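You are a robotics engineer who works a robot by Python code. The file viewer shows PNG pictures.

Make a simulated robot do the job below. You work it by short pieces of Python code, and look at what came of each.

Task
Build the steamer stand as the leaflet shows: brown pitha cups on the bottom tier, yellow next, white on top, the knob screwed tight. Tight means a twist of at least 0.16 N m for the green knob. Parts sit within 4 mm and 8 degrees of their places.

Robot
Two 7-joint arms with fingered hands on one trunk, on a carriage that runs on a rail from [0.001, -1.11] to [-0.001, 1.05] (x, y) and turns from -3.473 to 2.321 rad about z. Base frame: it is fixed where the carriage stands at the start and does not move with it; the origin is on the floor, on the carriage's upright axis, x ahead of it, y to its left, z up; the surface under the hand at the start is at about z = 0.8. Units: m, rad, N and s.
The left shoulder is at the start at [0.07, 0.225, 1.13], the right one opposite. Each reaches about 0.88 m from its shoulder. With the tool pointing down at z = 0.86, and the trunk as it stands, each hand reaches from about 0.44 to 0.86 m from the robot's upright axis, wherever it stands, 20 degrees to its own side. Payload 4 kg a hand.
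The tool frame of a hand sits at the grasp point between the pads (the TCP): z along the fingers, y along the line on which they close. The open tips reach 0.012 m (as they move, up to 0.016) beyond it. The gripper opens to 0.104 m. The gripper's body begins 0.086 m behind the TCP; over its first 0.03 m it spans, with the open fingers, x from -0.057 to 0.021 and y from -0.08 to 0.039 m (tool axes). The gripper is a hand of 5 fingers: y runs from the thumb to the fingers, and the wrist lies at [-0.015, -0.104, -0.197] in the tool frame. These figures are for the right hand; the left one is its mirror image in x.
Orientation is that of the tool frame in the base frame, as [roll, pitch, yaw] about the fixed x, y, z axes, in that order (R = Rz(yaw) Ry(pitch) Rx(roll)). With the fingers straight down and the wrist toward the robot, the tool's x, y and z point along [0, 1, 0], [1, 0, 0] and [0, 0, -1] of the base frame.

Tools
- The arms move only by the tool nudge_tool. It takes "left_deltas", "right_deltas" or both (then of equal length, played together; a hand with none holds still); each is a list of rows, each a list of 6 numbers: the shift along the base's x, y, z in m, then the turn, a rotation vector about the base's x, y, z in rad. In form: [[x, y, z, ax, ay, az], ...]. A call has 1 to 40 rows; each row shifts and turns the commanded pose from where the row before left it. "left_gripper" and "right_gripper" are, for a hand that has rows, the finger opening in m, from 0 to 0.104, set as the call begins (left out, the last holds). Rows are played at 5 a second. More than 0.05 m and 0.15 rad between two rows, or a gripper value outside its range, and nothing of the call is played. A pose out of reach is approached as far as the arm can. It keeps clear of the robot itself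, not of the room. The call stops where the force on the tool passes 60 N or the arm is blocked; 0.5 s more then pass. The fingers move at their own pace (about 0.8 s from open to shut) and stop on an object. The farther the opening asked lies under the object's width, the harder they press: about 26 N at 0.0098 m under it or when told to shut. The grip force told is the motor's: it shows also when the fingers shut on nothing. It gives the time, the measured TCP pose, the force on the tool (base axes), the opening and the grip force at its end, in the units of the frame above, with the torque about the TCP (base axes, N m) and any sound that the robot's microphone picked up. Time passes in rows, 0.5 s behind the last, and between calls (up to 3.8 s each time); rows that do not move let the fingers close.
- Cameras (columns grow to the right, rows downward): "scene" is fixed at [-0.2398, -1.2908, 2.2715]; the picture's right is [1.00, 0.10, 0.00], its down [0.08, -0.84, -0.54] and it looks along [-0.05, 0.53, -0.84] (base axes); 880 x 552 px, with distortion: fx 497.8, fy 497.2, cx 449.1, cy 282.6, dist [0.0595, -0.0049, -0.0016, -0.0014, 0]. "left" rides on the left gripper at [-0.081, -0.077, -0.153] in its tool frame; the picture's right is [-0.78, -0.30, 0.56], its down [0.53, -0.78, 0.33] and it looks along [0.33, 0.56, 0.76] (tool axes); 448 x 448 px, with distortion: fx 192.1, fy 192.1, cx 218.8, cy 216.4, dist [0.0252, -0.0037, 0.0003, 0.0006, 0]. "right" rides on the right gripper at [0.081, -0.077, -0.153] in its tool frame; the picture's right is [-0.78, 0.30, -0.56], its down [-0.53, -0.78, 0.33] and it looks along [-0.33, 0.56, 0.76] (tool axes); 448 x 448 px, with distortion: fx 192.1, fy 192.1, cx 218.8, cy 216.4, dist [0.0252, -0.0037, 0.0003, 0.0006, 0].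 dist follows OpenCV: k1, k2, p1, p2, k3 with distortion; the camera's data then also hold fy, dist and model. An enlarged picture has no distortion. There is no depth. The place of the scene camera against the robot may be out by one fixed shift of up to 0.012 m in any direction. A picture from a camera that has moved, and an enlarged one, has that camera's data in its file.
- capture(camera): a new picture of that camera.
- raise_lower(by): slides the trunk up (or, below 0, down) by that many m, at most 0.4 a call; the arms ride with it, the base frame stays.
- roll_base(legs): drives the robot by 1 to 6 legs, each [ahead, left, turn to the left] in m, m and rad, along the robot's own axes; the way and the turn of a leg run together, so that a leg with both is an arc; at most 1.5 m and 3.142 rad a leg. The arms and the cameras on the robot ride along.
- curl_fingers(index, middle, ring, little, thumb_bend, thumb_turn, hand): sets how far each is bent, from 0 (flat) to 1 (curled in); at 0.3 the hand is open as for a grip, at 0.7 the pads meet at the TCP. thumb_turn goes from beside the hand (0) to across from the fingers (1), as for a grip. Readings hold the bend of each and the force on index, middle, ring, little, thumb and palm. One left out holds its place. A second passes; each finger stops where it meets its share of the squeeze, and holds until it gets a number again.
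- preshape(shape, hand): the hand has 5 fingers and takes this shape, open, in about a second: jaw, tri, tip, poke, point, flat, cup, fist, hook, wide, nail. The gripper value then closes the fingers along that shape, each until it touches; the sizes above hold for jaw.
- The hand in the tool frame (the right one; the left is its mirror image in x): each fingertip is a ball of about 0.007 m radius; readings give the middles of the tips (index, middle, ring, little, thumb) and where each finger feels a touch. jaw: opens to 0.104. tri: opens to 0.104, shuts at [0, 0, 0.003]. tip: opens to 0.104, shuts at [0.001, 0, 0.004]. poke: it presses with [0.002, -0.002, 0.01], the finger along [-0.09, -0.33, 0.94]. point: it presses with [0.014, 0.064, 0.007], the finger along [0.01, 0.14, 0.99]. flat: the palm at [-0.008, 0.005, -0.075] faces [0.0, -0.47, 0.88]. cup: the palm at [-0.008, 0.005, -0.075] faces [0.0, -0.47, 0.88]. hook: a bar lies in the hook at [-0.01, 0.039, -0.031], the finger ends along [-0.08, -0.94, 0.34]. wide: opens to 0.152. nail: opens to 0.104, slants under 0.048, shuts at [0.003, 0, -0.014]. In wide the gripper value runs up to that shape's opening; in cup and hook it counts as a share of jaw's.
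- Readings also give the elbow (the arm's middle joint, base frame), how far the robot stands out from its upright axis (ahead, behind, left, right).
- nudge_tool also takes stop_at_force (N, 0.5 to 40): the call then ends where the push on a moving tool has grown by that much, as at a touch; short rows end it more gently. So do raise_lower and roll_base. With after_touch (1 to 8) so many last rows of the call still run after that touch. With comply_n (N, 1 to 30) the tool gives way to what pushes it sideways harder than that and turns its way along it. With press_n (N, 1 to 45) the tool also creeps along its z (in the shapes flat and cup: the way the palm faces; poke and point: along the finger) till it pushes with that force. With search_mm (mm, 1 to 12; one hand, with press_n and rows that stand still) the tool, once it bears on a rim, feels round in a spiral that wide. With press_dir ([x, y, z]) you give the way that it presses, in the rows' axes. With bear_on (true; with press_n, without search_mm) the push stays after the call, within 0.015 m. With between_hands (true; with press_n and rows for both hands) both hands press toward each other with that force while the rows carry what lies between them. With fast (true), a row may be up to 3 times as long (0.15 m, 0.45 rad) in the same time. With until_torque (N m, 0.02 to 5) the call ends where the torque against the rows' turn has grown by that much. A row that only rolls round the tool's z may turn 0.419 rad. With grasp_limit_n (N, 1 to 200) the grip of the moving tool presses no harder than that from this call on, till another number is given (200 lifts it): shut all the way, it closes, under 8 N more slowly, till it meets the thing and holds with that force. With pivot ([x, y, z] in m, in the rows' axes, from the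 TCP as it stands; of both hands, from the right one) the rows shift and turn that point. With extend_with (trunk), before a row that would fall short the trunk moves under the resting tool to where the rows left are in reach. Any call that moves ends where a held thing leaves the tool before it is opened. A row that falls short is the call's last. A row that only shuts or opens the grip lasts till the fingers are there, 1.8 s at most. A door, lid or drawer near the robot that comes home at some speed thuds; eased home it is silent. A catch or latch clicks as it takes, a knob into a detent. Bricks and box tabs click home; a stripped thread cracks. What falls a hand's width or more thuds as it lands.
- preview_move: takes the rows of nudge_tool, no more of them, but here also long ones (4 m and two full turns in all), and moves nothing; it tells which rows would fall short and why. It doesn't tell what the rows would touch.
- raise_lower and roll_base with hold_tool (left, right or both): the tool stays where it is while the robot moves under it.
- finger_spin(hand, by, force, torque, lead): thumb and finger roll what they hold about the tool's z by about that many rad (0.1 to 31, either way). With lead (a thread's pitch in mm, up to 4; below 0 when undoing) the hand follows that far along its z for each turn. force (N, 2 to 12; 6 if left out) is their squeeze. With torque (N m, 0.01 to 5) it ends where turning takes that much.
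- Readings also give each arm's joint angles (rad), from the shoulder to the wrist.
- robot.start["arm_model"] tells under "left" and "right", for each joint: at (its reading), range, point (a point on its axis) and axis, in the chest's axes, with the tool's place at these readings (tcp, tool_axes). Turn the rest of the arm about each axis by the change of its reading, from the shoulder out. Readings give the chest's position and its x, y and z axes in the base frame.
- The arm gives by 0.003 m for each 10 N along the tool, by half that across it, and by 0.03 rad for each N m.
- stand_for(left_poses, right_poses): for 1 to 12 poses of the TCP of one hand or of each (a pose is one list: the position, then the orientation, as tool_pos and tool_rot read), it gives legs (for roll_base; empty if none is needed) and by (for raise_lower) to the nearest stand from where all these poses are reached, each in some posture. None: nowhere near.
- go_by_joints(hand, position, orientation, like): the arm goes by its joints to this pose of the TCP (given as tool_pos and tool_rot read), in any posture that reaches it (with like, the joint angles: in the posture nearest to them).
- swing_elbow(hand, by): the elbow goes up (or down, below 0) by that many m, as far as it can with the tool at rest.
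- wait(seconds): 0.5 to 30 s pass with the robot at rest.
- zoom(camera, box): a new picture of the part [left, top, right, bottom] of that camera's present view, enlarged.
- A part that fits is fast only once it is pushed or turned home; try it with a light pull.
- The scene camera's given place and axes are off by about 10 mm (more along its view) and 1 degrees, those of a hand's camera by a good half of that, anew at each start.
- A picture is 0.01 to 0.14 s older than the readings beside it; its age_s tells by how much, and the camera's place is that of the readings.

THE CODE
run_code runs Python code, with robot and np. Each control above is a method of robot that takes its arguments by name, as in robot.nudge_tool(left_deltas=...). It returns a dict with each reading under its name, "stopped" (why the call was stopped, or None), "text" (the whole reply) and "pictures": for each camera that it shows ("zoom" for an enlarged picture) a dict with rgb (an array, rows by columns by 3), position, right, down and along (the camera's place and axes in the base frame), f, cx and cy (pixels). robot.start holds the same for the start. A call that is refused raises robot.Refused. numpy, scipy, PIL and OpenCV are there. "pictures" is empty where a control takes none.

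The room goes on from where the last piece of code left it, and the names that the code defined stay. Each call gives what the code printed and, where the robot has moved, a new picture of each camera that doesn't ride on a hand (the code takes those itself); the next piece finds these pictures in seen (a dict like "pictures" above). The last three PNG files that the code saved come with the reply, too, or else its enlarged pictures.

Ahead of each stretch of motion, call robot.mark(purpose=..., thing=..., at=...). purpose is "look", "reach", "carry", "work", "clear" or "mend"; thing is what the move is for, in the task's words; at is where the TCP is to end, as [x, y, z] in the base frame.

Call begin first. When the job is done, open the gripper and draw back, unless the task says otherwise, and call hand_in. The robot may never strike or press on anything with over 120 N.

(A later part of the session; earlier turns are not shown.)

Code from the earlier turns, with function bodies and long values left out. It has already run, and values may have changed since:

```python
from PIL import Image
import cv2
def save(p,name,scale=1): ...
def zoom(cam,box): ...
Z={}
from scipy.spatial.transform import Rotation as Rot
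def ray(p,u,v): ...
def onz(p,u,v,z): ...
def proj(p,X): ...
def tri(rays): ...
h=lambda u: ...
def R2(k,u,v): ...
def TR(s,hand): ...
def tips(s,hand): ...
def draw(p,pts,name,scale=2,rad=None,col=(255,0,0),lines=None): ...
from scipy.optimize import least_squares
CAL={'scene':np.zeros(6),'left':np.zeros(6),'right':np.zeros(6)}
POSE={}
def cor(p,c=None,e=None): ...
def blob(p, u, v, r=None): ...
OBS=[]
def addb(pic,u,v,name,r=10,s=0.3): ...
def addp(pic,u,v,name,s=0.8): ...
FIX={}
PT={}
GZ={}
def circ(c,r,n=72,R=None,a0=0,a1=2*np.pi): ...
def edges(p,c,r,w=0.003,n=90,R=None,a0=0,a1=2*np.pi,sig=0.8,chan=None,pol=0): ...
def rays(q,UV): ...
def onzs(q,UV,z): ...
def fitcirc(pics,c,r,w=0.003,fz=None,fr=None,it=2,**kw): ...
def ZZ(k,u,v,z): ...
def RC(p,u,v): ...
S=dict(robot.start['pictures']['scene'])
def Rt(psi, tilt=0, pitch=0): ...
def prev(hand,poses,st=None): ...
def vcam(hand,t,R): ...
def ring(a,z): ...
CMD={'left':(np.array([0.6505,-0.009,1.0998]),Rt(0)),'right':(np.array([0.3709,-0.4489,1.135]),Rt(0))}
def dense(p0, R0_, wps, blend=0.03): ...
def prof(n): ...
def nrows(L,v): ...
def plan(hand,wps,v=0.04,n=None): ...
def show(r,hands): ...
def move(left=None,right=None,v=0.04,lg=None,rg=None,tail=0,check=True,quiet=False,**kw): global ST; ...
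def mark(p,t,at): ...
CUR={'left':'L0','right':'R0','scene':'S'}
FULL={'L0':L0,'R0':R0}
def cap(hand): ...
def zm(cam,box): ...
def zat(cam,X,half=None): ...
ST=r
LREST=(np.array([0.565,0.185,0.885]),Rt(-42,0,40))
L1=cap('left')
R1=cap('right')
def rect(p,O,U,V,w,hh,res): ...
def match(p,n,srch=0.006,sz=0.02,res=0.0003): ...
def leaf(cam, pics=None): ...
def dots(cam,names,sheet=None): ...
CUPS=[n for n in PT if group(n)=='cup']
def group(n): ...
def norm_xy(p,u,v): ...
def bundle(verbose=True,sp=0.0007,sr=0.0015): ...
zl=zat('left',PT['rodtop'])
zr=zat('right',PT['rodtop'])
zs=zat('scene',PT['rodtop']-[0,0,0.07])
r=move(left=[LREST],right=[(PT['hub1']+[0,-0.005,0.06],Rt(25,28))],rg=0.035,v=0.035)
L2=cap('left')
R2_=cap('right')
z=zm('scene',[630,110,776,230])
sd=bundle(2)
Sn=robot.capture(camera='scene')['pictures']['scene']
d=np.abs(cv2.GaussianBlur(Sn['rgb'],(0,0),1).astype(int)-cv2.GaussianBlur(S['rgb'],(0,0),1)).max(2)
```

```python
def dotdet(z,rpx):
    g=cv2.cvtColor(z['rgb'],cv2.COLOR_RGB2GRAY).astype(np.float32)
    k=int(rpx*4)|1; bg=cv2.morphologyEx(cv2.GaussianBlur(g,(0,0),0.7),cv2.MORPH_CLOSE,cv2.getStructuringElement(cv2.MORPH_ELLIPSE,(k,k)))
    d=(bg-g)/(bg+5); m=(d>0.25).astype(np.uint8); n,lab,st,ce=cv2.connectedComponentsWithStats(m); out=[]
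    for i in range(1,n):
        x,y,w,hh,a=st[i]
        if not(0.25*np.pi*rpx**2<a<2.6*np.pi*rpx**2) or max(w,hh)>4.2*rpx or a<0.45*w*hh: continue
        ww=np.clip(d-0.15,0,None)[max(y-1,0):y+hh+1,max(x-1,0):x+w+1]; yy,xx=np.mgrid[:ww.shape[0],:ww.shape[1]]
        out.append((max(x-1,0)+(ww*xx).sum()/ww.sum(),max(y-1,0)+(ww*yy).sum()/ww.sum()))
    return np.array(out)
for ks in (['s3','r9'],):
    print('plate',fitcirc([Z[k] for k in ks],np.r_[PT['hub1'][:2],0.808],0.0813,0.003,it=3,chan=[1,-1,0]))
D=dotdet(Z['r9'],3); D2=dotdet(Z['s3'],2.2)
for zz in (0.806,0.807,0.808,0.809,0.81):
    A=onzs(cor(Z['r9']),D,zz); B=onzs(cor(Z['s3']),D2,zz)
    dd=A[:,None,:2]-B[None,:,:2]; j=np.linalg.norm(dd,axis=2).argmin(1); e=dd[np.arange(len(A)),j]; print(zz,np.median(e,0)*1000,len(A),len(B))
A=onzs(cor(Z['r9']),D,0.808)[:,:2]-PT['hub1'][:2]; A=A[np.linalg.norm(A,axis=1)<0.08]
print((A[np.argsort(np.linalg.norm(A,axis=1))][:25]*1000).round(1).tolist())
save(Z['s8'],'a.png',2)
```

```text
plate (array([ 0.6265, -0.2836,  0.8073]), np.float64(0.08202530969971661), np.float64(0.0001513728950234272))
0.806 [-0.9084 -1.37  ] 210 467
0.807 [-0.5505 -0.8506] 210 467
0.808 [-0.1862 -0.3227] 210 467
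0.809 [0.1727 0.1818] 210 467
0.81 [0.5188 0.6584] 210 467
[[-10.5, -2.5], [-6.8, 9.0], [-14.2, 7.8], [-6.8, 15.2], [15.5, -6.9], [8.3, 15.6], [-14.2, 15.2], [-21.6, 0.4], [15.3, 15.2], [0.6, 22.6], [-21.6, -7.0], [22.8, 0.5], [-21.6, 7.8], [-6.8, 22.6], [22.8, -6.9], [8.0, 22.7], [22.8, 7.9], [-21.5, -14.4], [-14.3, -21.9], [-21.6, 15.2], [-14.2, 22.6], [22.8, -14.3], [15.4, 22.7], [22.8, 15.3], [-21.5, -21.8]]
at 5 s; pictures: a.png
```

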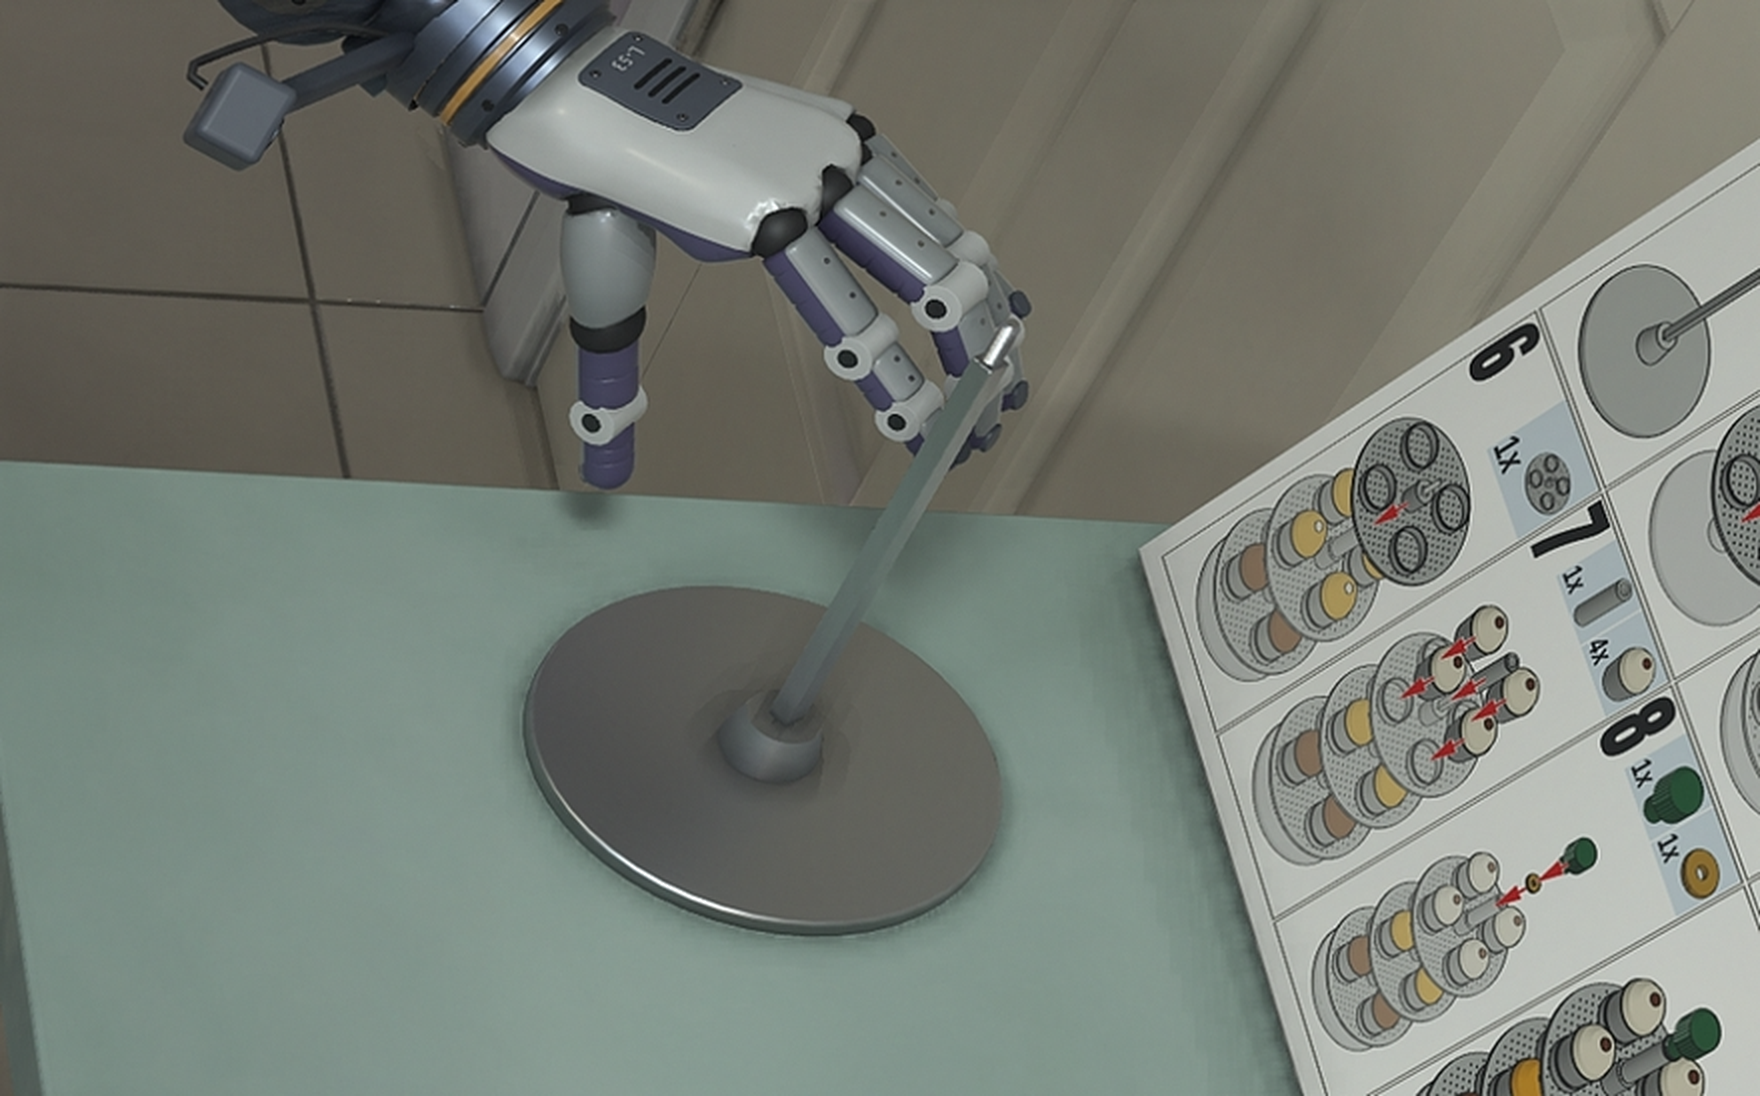

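```python
def sq(c,yaw,a,z):
    an=np.radians(yaw+45+90*np.arange(5)); return np.stack([c[0]+a/np.sqrt(2)*np.cos(an),c[1]+a/np.sqrt(2)*np.sin(an),z+0*an],1)
cl=[('l6','t',340,341),('s8','t',1009,329),('l6','s',408,522),('l6','s',467,476),('l6','s',503,459),('s8','s',991,371),('s8','s',973,361),
('l7','b',416,472),('l7','b',453,460),('l7','b',459,428),('r8','b',281,439),('r8','b',323,446),('r8','b',352,417)]
def rres(x):
    out=[]
    for k,t,u,v in cl:
        P=np.array([[x[0],x[1],x[4]]]) if t=='t' else sq(x,x[2],x[3],x[5] if t=='s' else x[6])
        e=proj(cor(Z[k]),P)-[h(u),h(v)]; out.append(e[np.linalg.norm(e,axis=1).argmin()])
    return np.concatenate(out)
best=min((least_squares(rres,[0.586,0.124,y0,0.008,0.991,0.978,0.823],x_scale=[1e-3,1e-3,5,1e-3,1e-3,1e-3,1e-3]) for y0 in range(0,90,10)),key=lambda s:s.cost)
print(best.x,best.fun.round(1))
RM=best.x.copy()
def rodlines(x):
    a=sq(x,x[2],x[3],x[5]);b=sq(x,x[2],x[3],x[6])
    return [a,b]+[np.array([a[i],b[i]]) for i in range(4)]+[circ([x[0],x[1],x[4]],0.0025),circ([x[0],x[1],x[5]],0.003)]
ims=[draw(cor(Z[k]),None,None,lines=rodlines(RM)) for k in('l6','l7','r8')]+[draw(cor(Z['s8']),None,None,lines=rodlines(RM))[100:996,400:1296]]
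Image.fromarray(np.vstack([np.hstack(ims[:2]),np.hstack(ims[2:])])).save('a.png')
```

```text
[ 0.5831  0.1267 35.4449  0.0073  0.9914  0.9764  0.8228] [ 0.5  0.3  0.7 -2.3  0.5  2.5 -0.6 -1.5 -1.  -0.4 -0.9  1.2 -1.  -1.2 -0.3 -0.4  1.1 -1.8 -0.4 -0.1  0.8 -0.8  0.4 -0.4 -1.   2.7]
at 5 s; pictures: a.png
```

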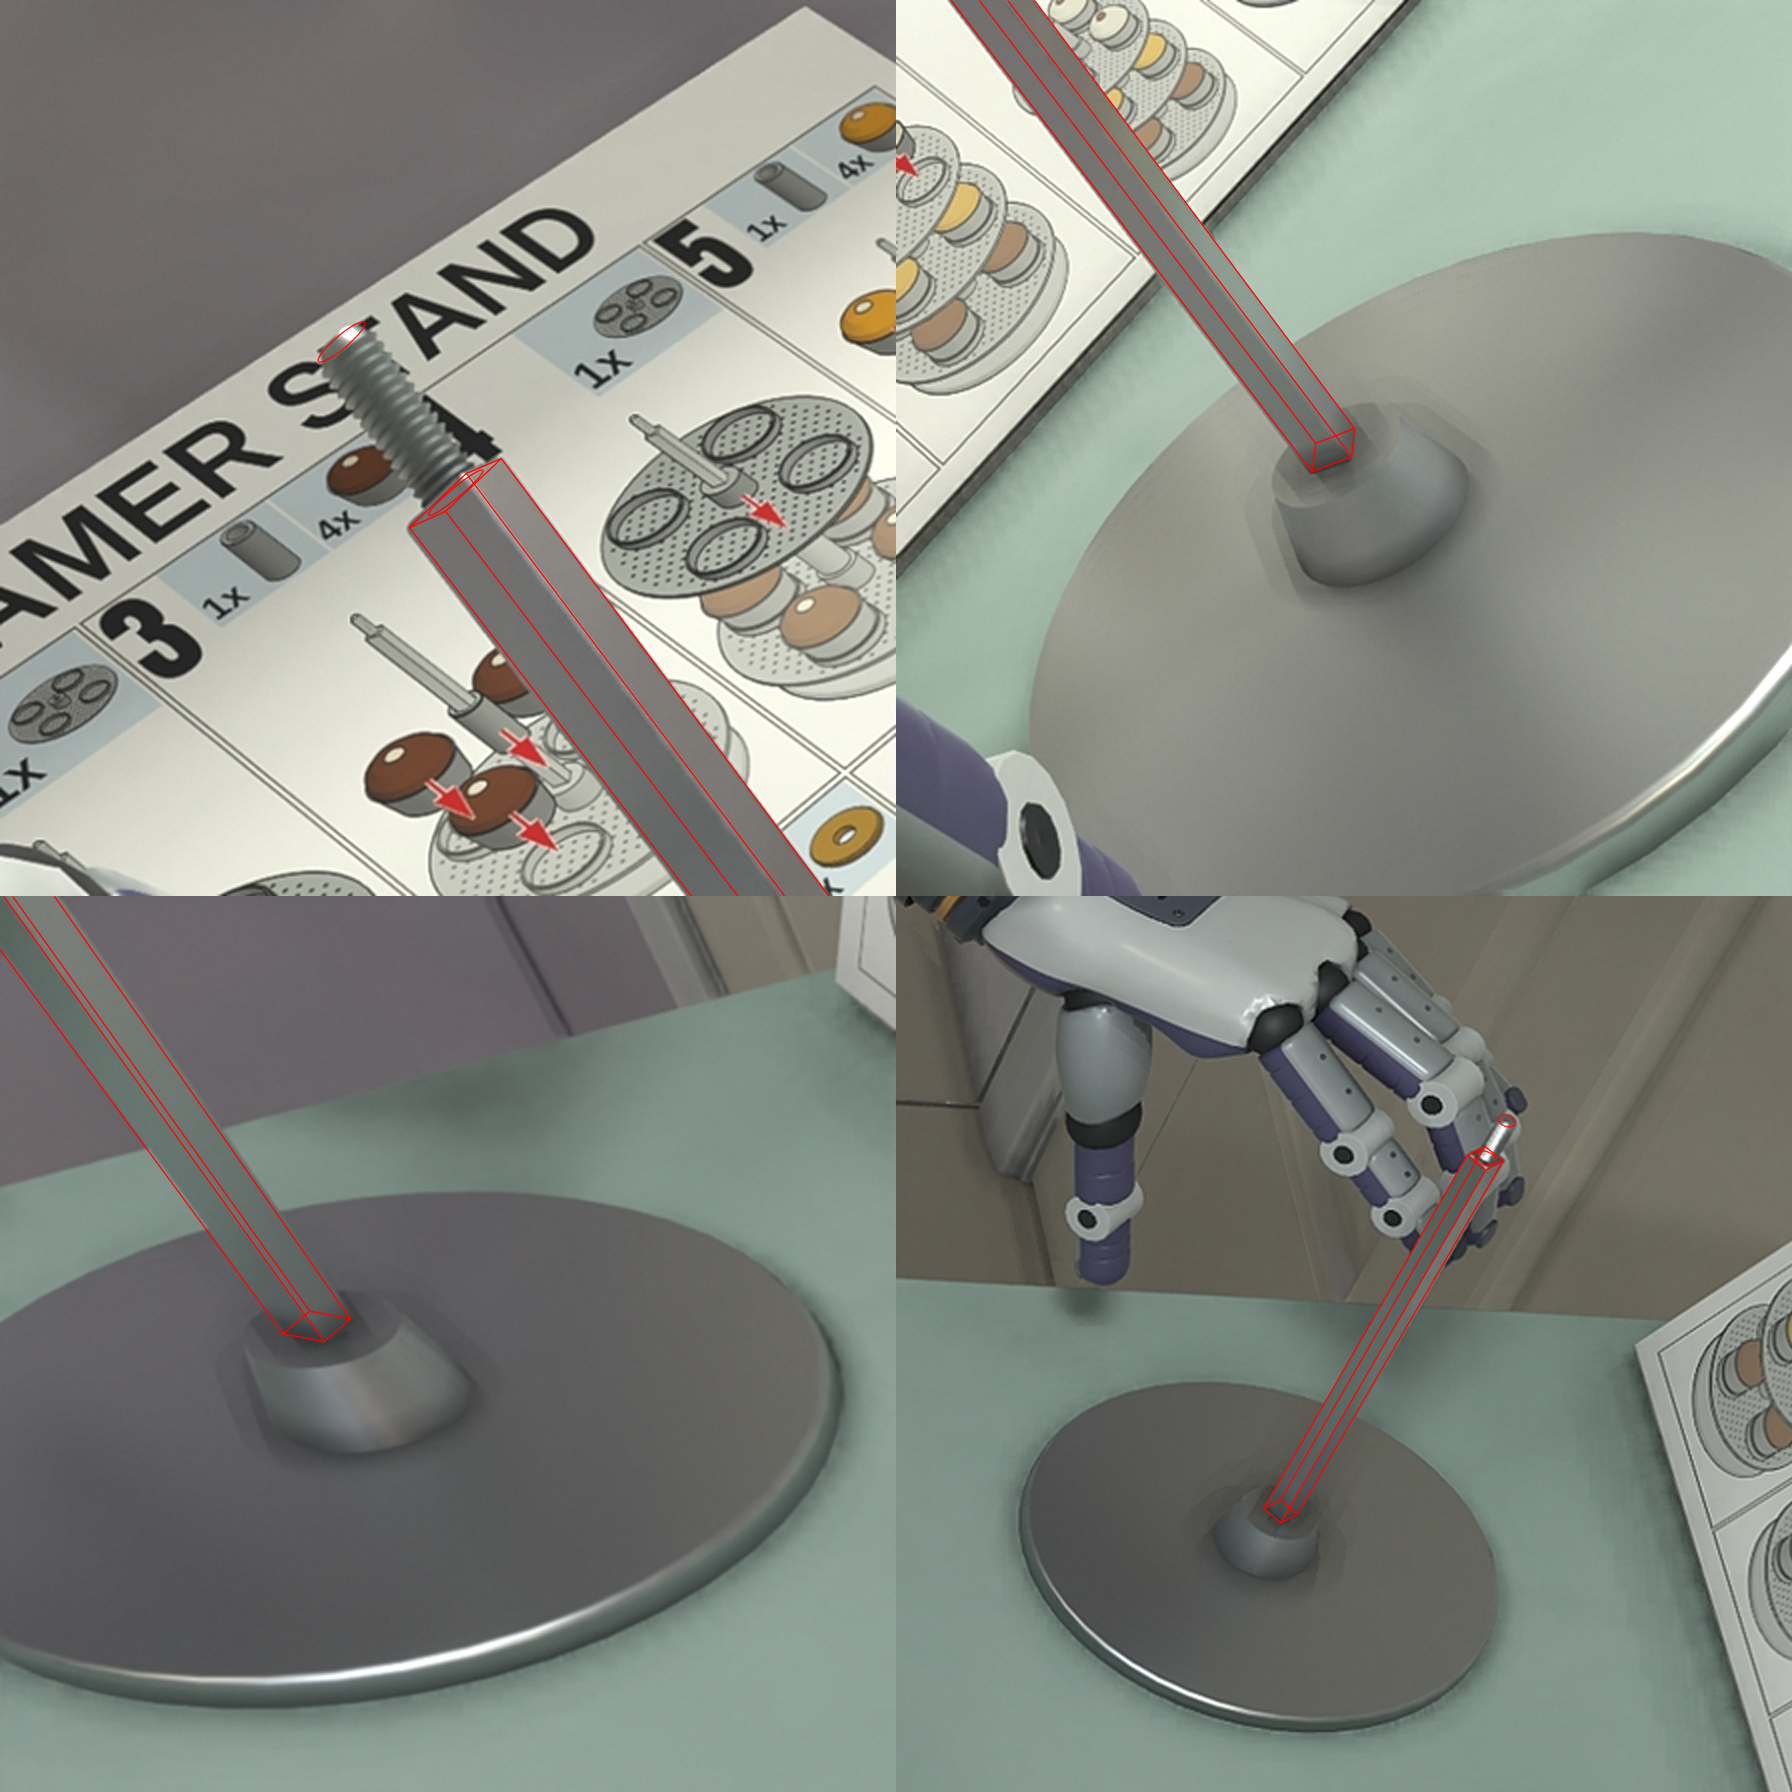

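```python
ROD=np.array([RM[0],RM[1],RM[4]]); RYAW=RM[2]
PIN=np.array([0,-0.0004,0.0035])   # middle between the fingertip balls, tool frame
def tcp(X,R): return np.array(X)-R@PIN
LREST=(np.array([0.56,0.29,0.89]),Rt(-44,0,34))
q=vcam('left',*LREST); print(q['position'],proj(q,[ROD,ROD+[0,0,0.05],[ROD[0],ROD[1],0.81],ROD+[-0.06,-0.055,0.02],ROD+[0.06,0.055,0.02],[0.755,-0.143,0.868]]).round().tolist())
Rg=Rt(25,28); G=np.array([0.6263,-0.2838,0.8180])
print(prev('right',[(tcp(G,Rg),Rg),([0.61,-0.2,0.95],Rt(35,28)),([0.583,0.05,1.03],Rt(60,28)),([0.583,0.127,1.02],Rt(60,28)),([0.583,0.127,0.83],Rt(60,28))],ST)['text'])
mark('reach','first plate',tcp(G,Rg))
r=move(left=[LREST],right=[(tcp(G+[0,0,0.03],Rg),Rg,0.015),(tcp(G,Rg),Rg)],v=0.022)
cap('left');cap('right')
z=zat('right',G,45); Z['r10']=z
draw(cor(z),tips(r,'right')[[0,4]],'a.png',rad=0.007,lines=[circ([G[0],G[1],0.8228],0.0117)])
save(FULL[CUR['left']],'b.png',2)
```

```text
[0.3964 0.3366 0.9741] [[237.0, 91.0], [212.0, 48.0], [306.0, 202.0], [292.0, 10.0], [179.0, 122.0], [283.0, 126.0]]
every row is in reach
right fingertips at the last pose, as now bent (base frame): [[0.594, 0.147, 0.826], [0.608, 0.107, 0.867], [0.622, 0.096, 0.866], [0.633, 0.088, 0.867], [0.57, 0.104, 0.827]]
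left pos [0.5583 0.2895 0.8898] err mm [-1.7 -0.5 -0.2] rot err [-0.004  0.001  0.003] F [-0.3, 0.3, -0.7] T [0.01, 0.03, 0.03] open 0.1039 grip 0.1 [0.0, 0.0, 0.1, 0.0, 0.0, 0.1]
right pos [ 0.6273 -0.2858  0.8215] err mm [-0.1 -0.7  0.4] rot err [ 0.003 -0.002 -0.004] F [-0.1, 0.3, 0.5] T [-0.01, 0.01, -0.04] open 0.0349 grip 0.1 [0.0, 0.1, 0.0, 0.1, 0.2, 0.0]
left joints allow a turn about the tool's z of: [5.061, -0.175] | right joints allow a turn about the tool's z of: [2.618, -0.873]
L3 cam in cmd frame [-0.0818 -0.0773 -0.1526] [0.3356 0.5554 0.7609]
R3 cam in cmd frame [ 0.0787 -0.0782 -0.1546] [-0.3331  0.5594  0.7591]
at 7 s; pictures: scene, a.png, b.png
```

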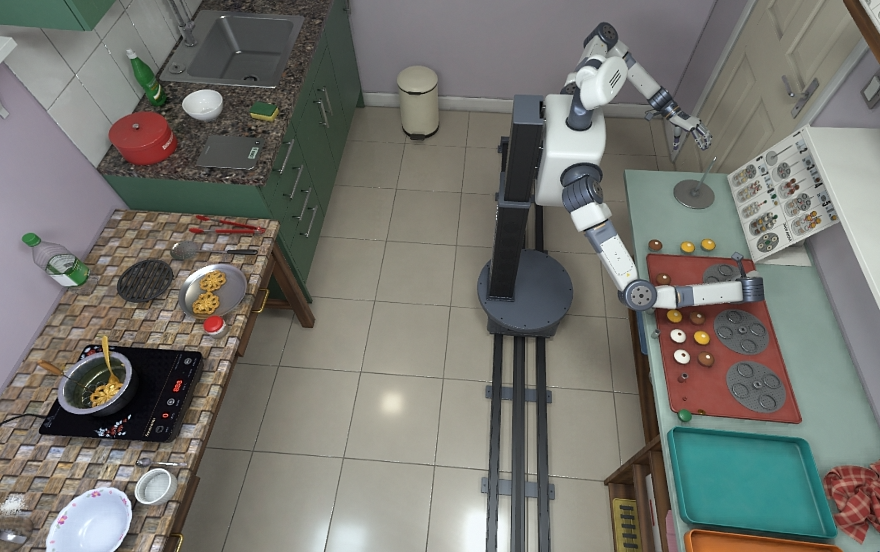

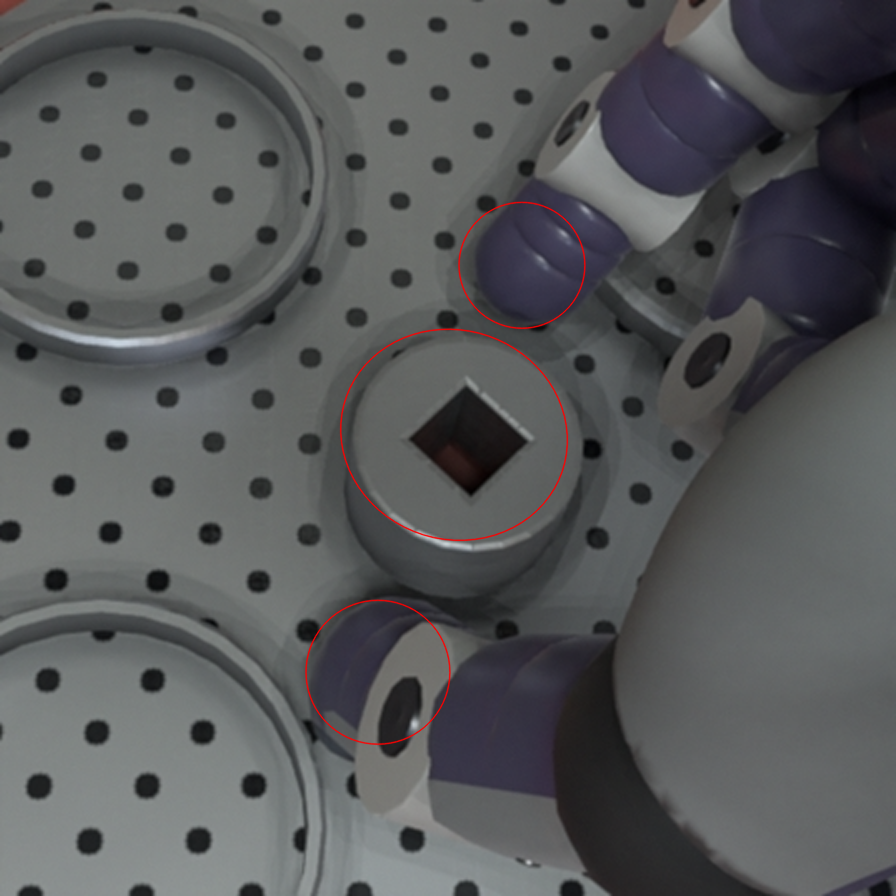

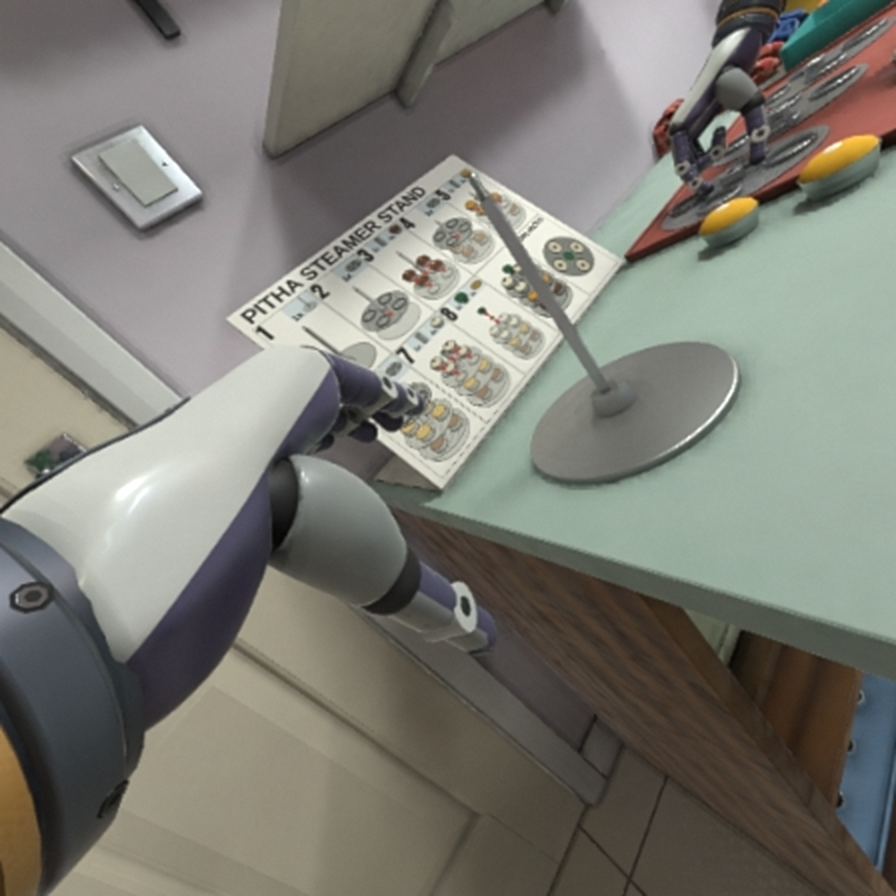

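```python
leaf('left'); leaf('right'); dots('right',['y_c','y_d']); 
def grip(hand,w,lim=None,n=1,**kw):
    global ST
    a={hand+'_deltas':[[0.]*6]*n,hand+'_gripper':float(w)}
    if lim: a['grasp_limit_n']=lim
    r=robot.nudge_tool(**a,**kw); ST=r; show(r,[hand]); print(r[hand+'_fingertips'][0],r[hand+'_fingertips'][4]); return r
r=grip('right',0.0,15)
AX=np.array([ROD[0],ROD[1],0])
mark('carry','first plate',tcp(AX+[0,0,0.834],Rt(60.3,28)))
Rp=Rt(60.3,28)
r=move(right=[(tcp(G+[0,0,0.05],Rg),Rg,0.03),(tcp([0.60,-0.12,1.0],Rt(48,28)),Rt(48,28),0.08),(tcp([0.583,0.0,1.028],Rp),Rp)],v=0.035)
cap('right'); save(FULL[CUR['right']],'a.png',2); cap('left'); save(FULL[CUR['left']],'b.png',2)
```

```text
leaf left 27
leaf right 21
right pos [ 0.6273 -0.2857  0.8211] err mm [-0.1 -0.6  0. ] rot err [ 0.003 -0.002 -0.004] F [1.4, 0.1, 0.0] T [0.04, -0.03, -0.02] open 0.0203 grip 14.7 [13.3, 0.0, 0.0, 0.1, 13.0, 0.1]
right joints allow a turn about the tool's z of: [2.618, -0.873]
[-0.0003, 0.0157, 0.004] [-0.0006, -0.017, 0.0033]
right pos [ 0.5834 -0.      1.0304] err mm [-1.2  0.5 -0.7] rot err [-0.     0.004  0.004] F [-0.5, 0.6, -1.7] T [0.01, -0.01, -0.03] open 0.0203 grip 14.7 [12.8, 0.0, 0.0, 0.0, 13.0, 0.0]
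right joints allow a turn about the tool's z of: [2.443, -1.047]
R4 cam in cmd frame [ 0.0802 -0.0774 -0.1531] [-0.3313  0.5548  0.7633]
L4 cam in cmd frame [-0.0816 -0.0773 -0.1524] [0.3355 0.5552 0.7611]
at 12 s; pictures: scene, a.png, b.png
```

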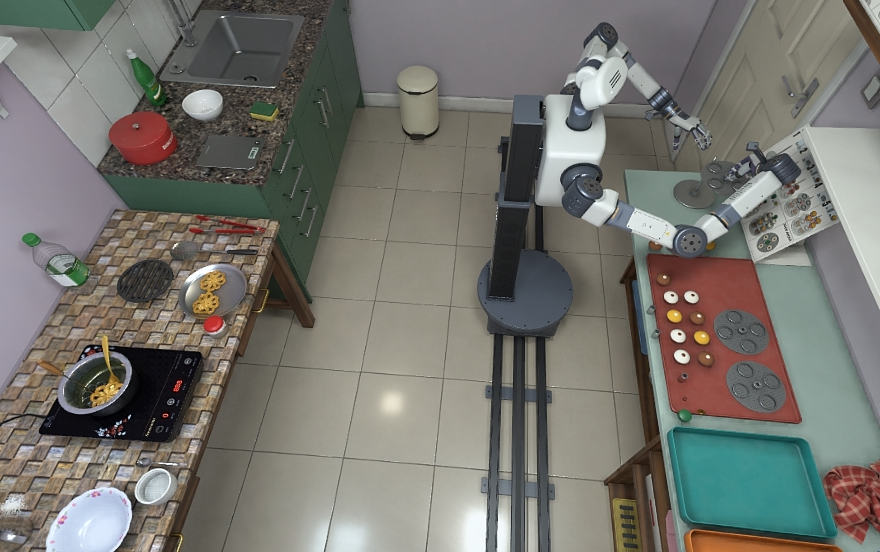

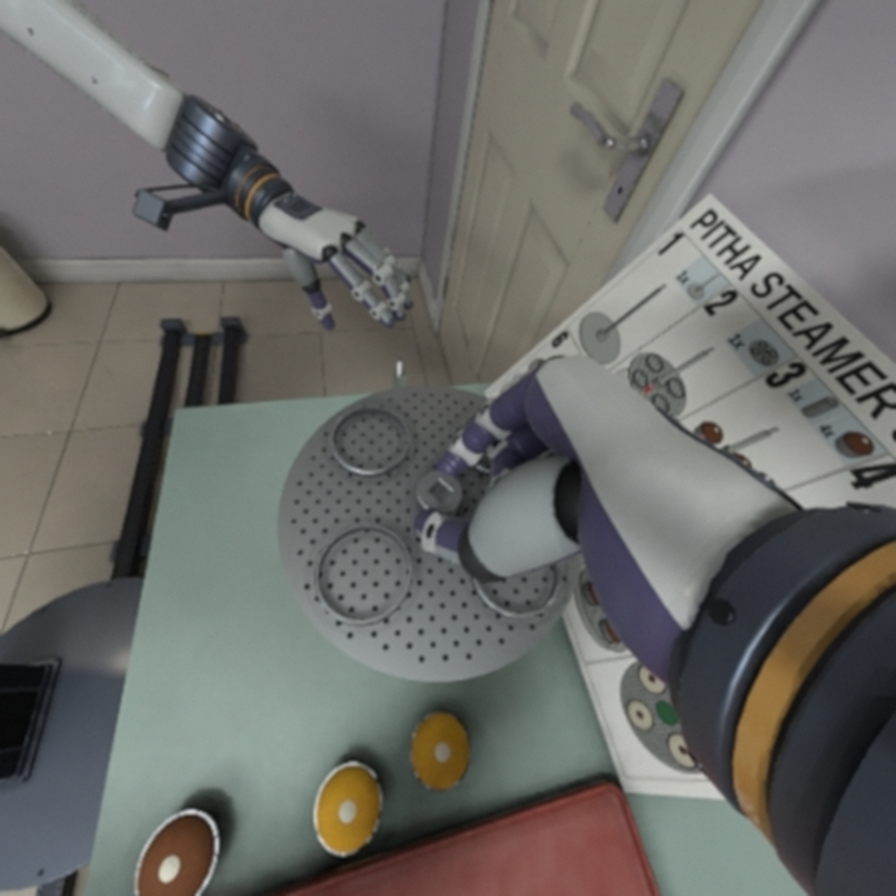

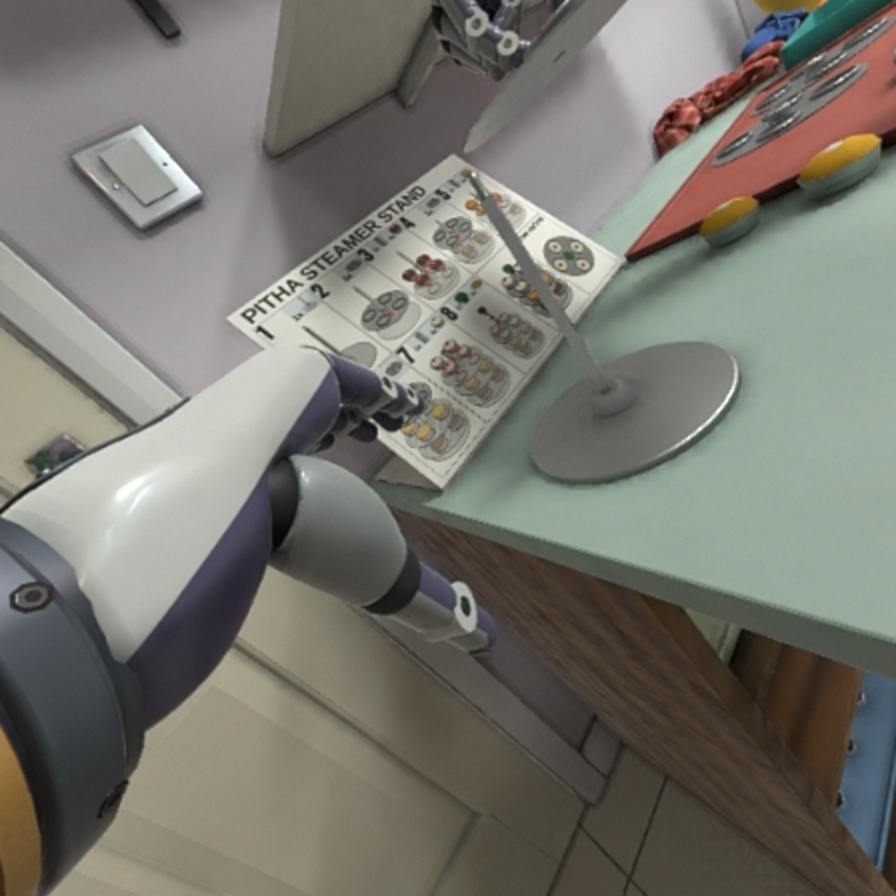

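```python
PITCH=0.0074; HUBH=0.0142
def platefit(zs,c,R,verbose=True):
    Ds=[]
    for z in zs:
        q=cor(z); rpx=0.00105*q['f']/((c-q['position'])@q['along']); Ds.append((q,dotdet(z,rpx)))
    c=np.array(c,float)
    for it,th in enumerate((0.0037,0.002,0.001,0.0006,0.0005)):
        M=[]
        for q,D in Ds:
            d=rays(q,D); n=R[:,2]; X=q['position']+d*(((c-q['position'])@n)/(d@n))[:,None]; A=(X-c)@R
            L=np.round(A[:,:2]/PITCH)*PITCH; e=A[:,:2]-L; rr=np.linalg.norm(L,axis=1)
            ok=(np.linalg.norm(e,axis=1)<th)&(rr<(0.05 if it==0 else 0.079))&(rr>0.014)
            M.append((q,D[ok],np.c_[L[ok],0*L[ok,0]]))
        def res(x):
            Q=Rot.from_rotvec(x[3:]).as_matrix()@R
            return np.concatenate([(proj(q,c+x[:3]+L@Q.T)-D).ravel() for q,D,L in M if len(D)]+[x[:3]/0.01,x[3:]/0.2])
        s=least_squares(res,np.zeros(6),loss='cauchy',f_scale=1.0,x_scale=[1e-3]*3+[1e-2]*3)
        c=c+s.x[:3]; R=Rot.from_rotvec(s.x[3:]).as_matrix()@R
    if verbose: print('plate',c,'normal',R[:,2],'yaw',np.degrees(np.arctan2(R[1,0],R[0,0])).round(2),'n',[len(m[1]) for m in M],'med px',np.median(np.abs(s.fun)).round(2))
    return c,R
def Rz(a): return Rot.from_euler('z',a,degrees=True).as_matrix()
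def platelines(c,R):
    return [circ(c,0.0818,R=R),circ(c+HUBH*R[:,2],0.0117,R=R),c+sq([0,0],0,0.0095,HUBH)@R.T,c+sq([0,0],0,0.0095,-0.002)@R.T]
leaf('right'); dots('right',['y_c','y_d','br_d'])
CUR['left']='L3'; FULL['L3']
zl=zat('left',ROD); zl['position']=FULL['L3']['position']
for k in('right','down','along'): zl[k]=FULL['L3'][k]
zr=zat('right',ROD); Z['l8']=zl; Z['r11']=zr
sd=bundle()
c0,R0p=platefit([Z['r10']],[0.6264,-0.2837,0.8086],Rz(0.1))
zp=zat('right',[0.583,0,1.02],70); Z['r12']=zp
c1,R1p=platefit([zp],np.array([0.583,0.0,1.028-0.0094]),Rz(35.4))
ims=[draw(cor(zl),None,None,lines=rodlines(RM)),draw(cor(zr),None,None,lines=rodlines(RM)),draw(cor(zp),None,None,lines=platelines(c1,R1p)),draw(cor(Z['r10']),None,None,lines=platelines(c0,R0p))]
def sheet(ims,name):
    while len(ims)%2: ims=ims+[np.zeros_like(ims[0])]
    Image.fromarray(np.vstack([np.hstack(ims[i:i+2]) for i in range(0,len(ims),2)])).save(name)
sheet(ims,'a.png')
```

```text
leaf right 4
scene [ 0.0095  0.005  -0.0003  0.0061 -0.0013  0.0135] [0.0019 0.0019 0.0022 0.0009 0.001  0.0012]
left [ 0.0028  0.0023  0.0017 -0.005   0.0034 -0.0074] [0.0007 0.0008 0.0007 0.0016 0.0016 0.0011]
right [-0.0007  0.0002 -0.0107 -0.0152 -0.011  -0.011 ] [0.0005 0.0005 0.0007 0.0011 0.0012 0.0012]
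{'cup': 0.8377, 'hub': 0.8223, 'sp': 0.8356, 'cup2': 0.8313}
L3 [ 0.0003 -0.0006 -0.0002 -0.0005 -0.0006  0.001 ] 27 0.21
R4 [ 0.0003 -0.0007  0.0002  0.0006 -0.0006 -0.0024] 7 0.35
S [ 0. -0. -0.  0.  0. -0.] 71 0.31
outliers []
plate [ 0.6265 -0.2841  0.8077] normal [-0.0015  0.0009  1.    ] yaw 0.11 n [88] med px 0.06
plate [0.5832 0.0002 1.0172] normal [-0.0004  0.0083  1.    ] yaw 36.49 n [162] med px 0.03
at 12 s; pictures: a.png
```

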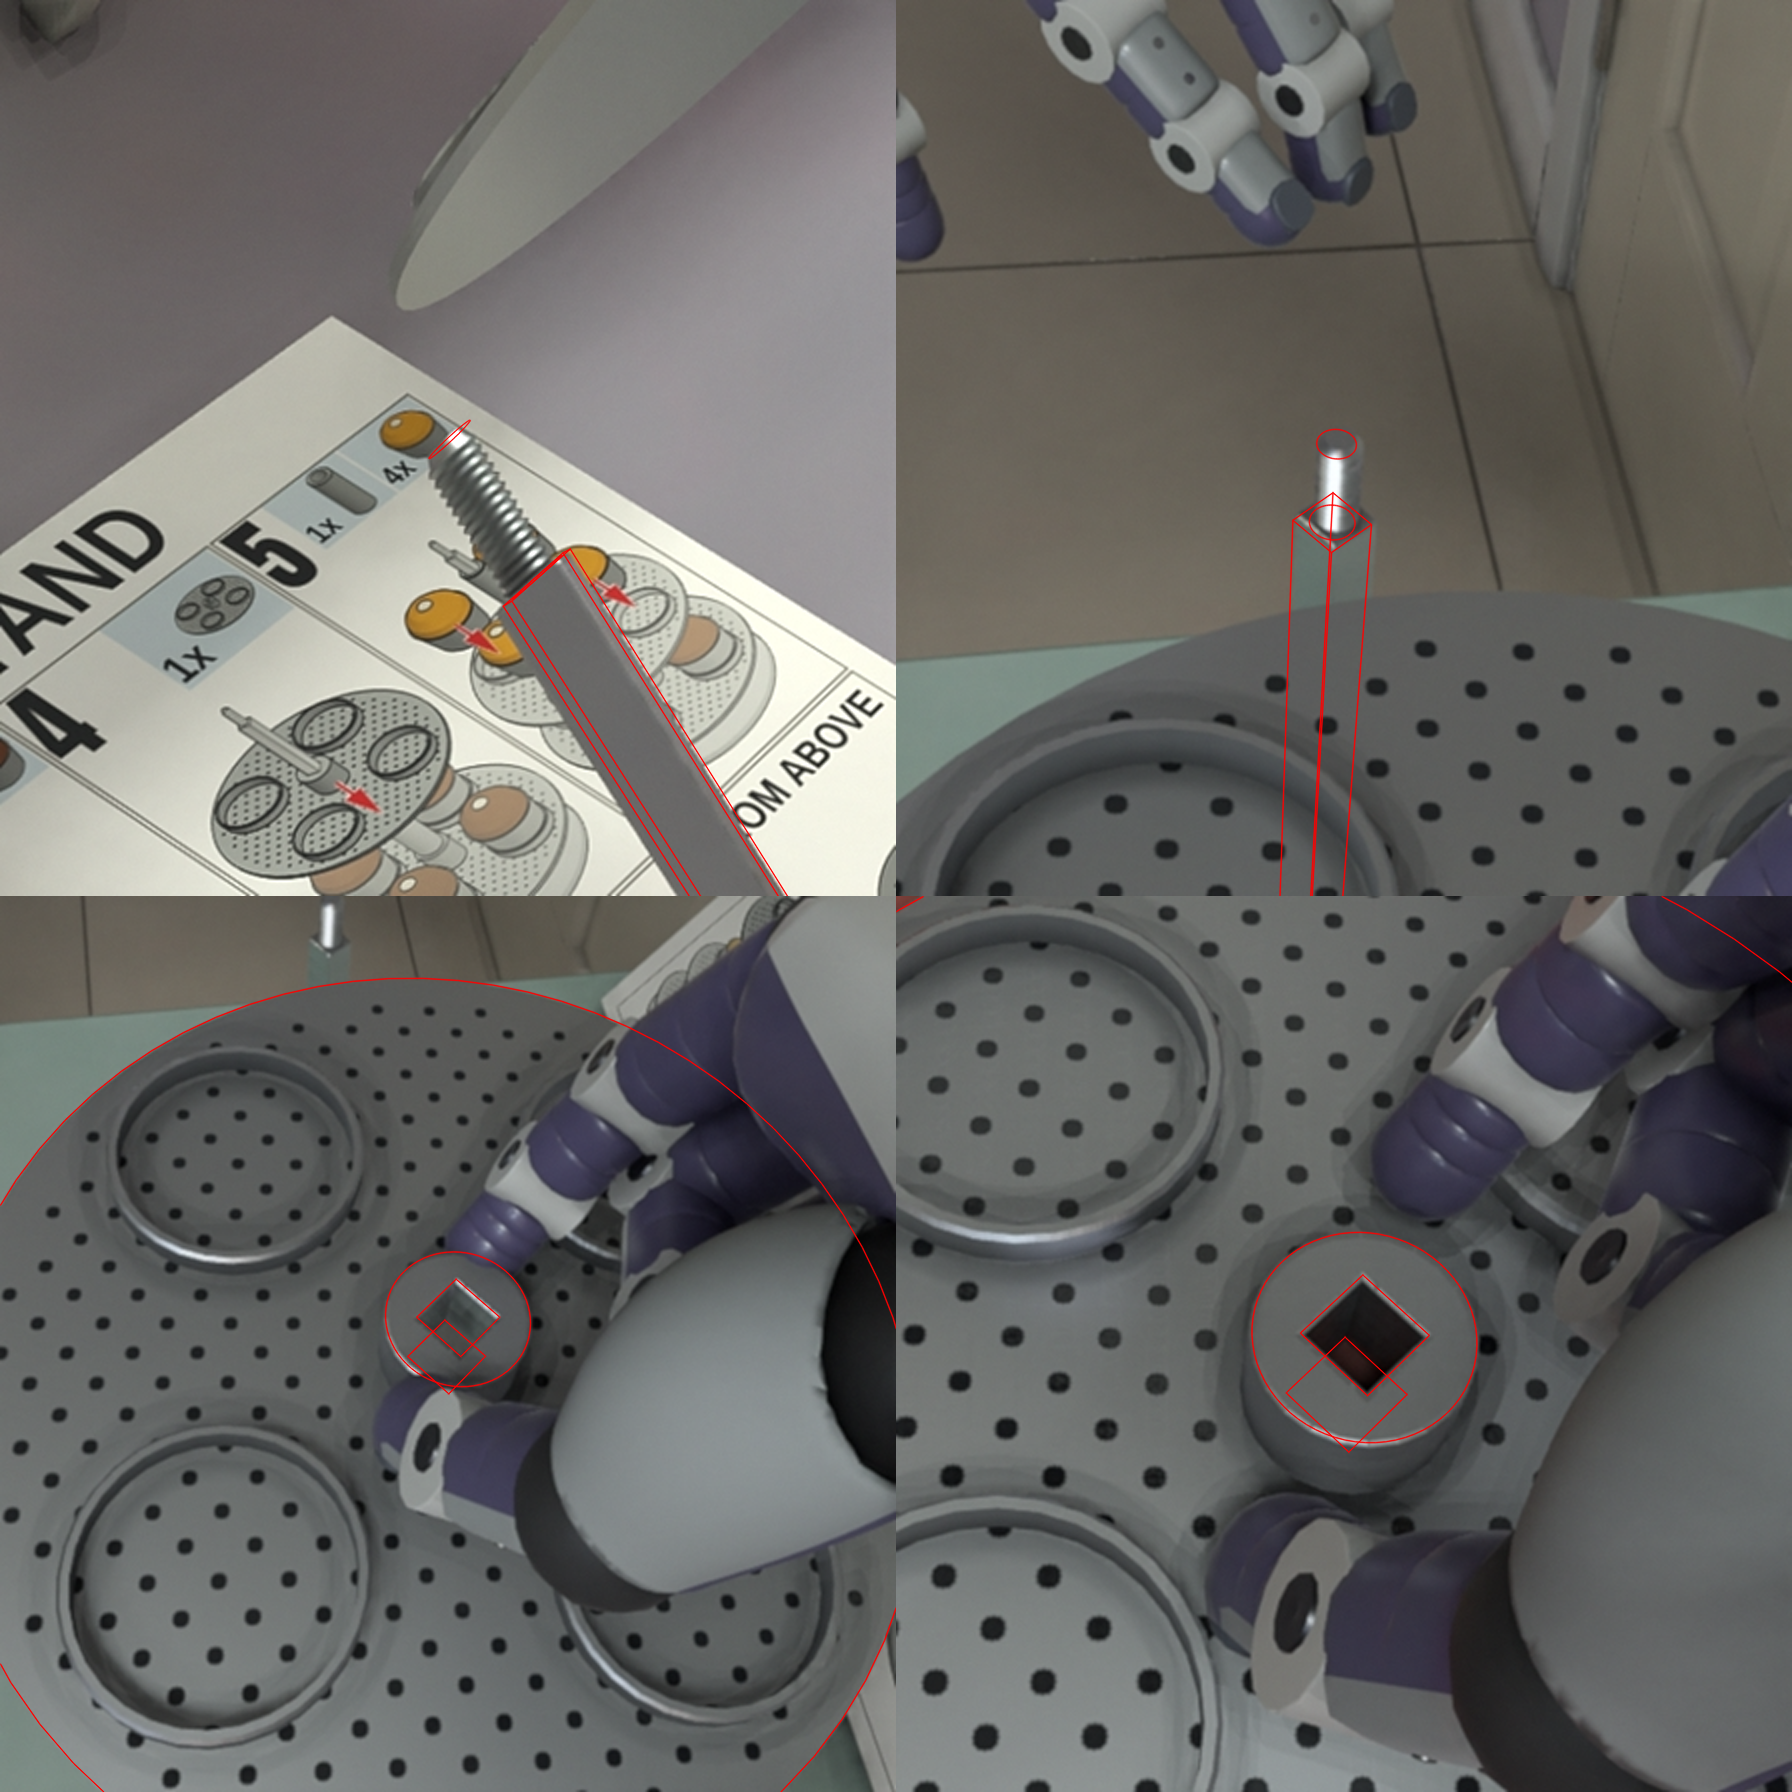

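```python
addp(Z['l6'],340,341,'rod2',0.8); addp(Z['s8'],1009,329,'rod2',0.8); addp(Z['l8'],448,438,'rod2',0.8); addp(Z['r11'],443,443,'rod2',0.8)
sd=bundle(False); print(PT['rod2'],sd['rod2'])
best=least_squares(rres,RM,x_scale=[1e-3,1e-3,5,1e-3,1e-3,1e-3,1e-3]); RM=best.x; print(RM)
ROD=PT['rod2'].copy(); RYAW=RM[2]
c1,R1p=platefit([zp],c1,R1p)
def goal(hand,c,R,c2,R2):
    p,Q=CMD[hand]; D=R2@R.T; return np.array(c2)+D@(p-c),D@Q
g=goal('right',c1,R1p,ROD+[0,0,0.007],Rz(RYAW)); print(g[0])
r=move(right=[(g[0]+[0,-0.02,0.015],g[1],0.03),g],v=0.025)
cap('right'); leaf('right'); dots('right',['y_c','y_d','br_d']); sd=bundle()
zp=zat('right',ROD+[0,0,0.007],70); c1,R1p=platefit([zp],ROD+[0,0,0.007],Rz(RYAW)); print(PT['rod2'],(c1-PT['rod2'])*1000)
def zfix(cam,X,half=None):
    z=zat(cam,X,half)
    for k in('position','right','down','along'): z[k]=FULL[CUR[cam]][k]
    return z
zl=zfix('left',ROD); zr=zat('right',ROD+[0,0,0.01]); zs=zat('scene',ROD)
LN=rodlines(RM)+platelines(c1,R1p)
sheet([draw(cor(zl),None,None,lines=LN),draw(cor(zr),None,None,lines=LN),draw(cor(zl),None,None),draw(cor(zs),None,None,lines=LN)[100:996,430:1326]],'a.png')
```

```text
[0.5833 0.127  0.9912] [0.0006 0.0006 0.0007]
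[ 0.5832  0.127  35.5871  0.0073  0.991   0.976   0.8219]
plate [0.5831 0.0002 1.0171] normal [-0.0008  0.0082  1.    ] yaw 36.5 n [162] med px 0.03
[0.5848 0.1261 1.0121]
right pos [0.5845 0.1255 1.0124] err mm [-0.3 -0.6  0.3] rot err [-0.    -0.004  0.001] F [1.3, 0.1, -1.2] T [0.06, -0.01, 0.01] open 0.0203 grip 14.8 [12.9, 0.1, 0.0, 0.0, 12.8, 0.0]
right joints allow a turn about the tool's z of: [1.745, -0.698]
R5 cam in cmd frame [ 0.0808 -0.0771 -0.1513] [-0.3349  0.5588  0.7587]
leaf right 5
scene [ 0.009   0.0042 -0.002   0.006  -0.0016  0.0143] [0.0019 0.0018 0.0021 0.0008 0.001  0.0011]
left [ 0.0027  0.0026  0.0015 -0.0047  0.0036 -0.0074] [0.0007 0.0008 0.0007 0.0015 0.0014 0.0011]
right [-0.0008  0.0004 -0.0112 -0.0162 -0.0108 -0.0109] [0.0005 0.0005 0.0007 0.001  0.0012 0.0011]
{'cup': 0.8378, 'hub': 0.8222, 'sp': 0.8357, 'cup2': 0.8313}
L3 [ 0.0006 -0.0004 -0.0006 -0.001  -0.0008  0.0003] 28 0.26
R5 [ 0.0001 -0.0009  0.0005 -0.0022 -0.0005 -0.0001] 5 0.29
S [ 0. -0. -0.  0.  0. -0.] 72 0.39
outliers []
plate [0.5834 0.1268 0.9976] normal [-0.0068  0.0034  1.    ] yaw 35.92 n [165] med px 0.03
[0.5832 0.1272 0.9911] [ 0.2321 -0.3381  6.4877]
at 14 s; pictures: scene, a.png
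```

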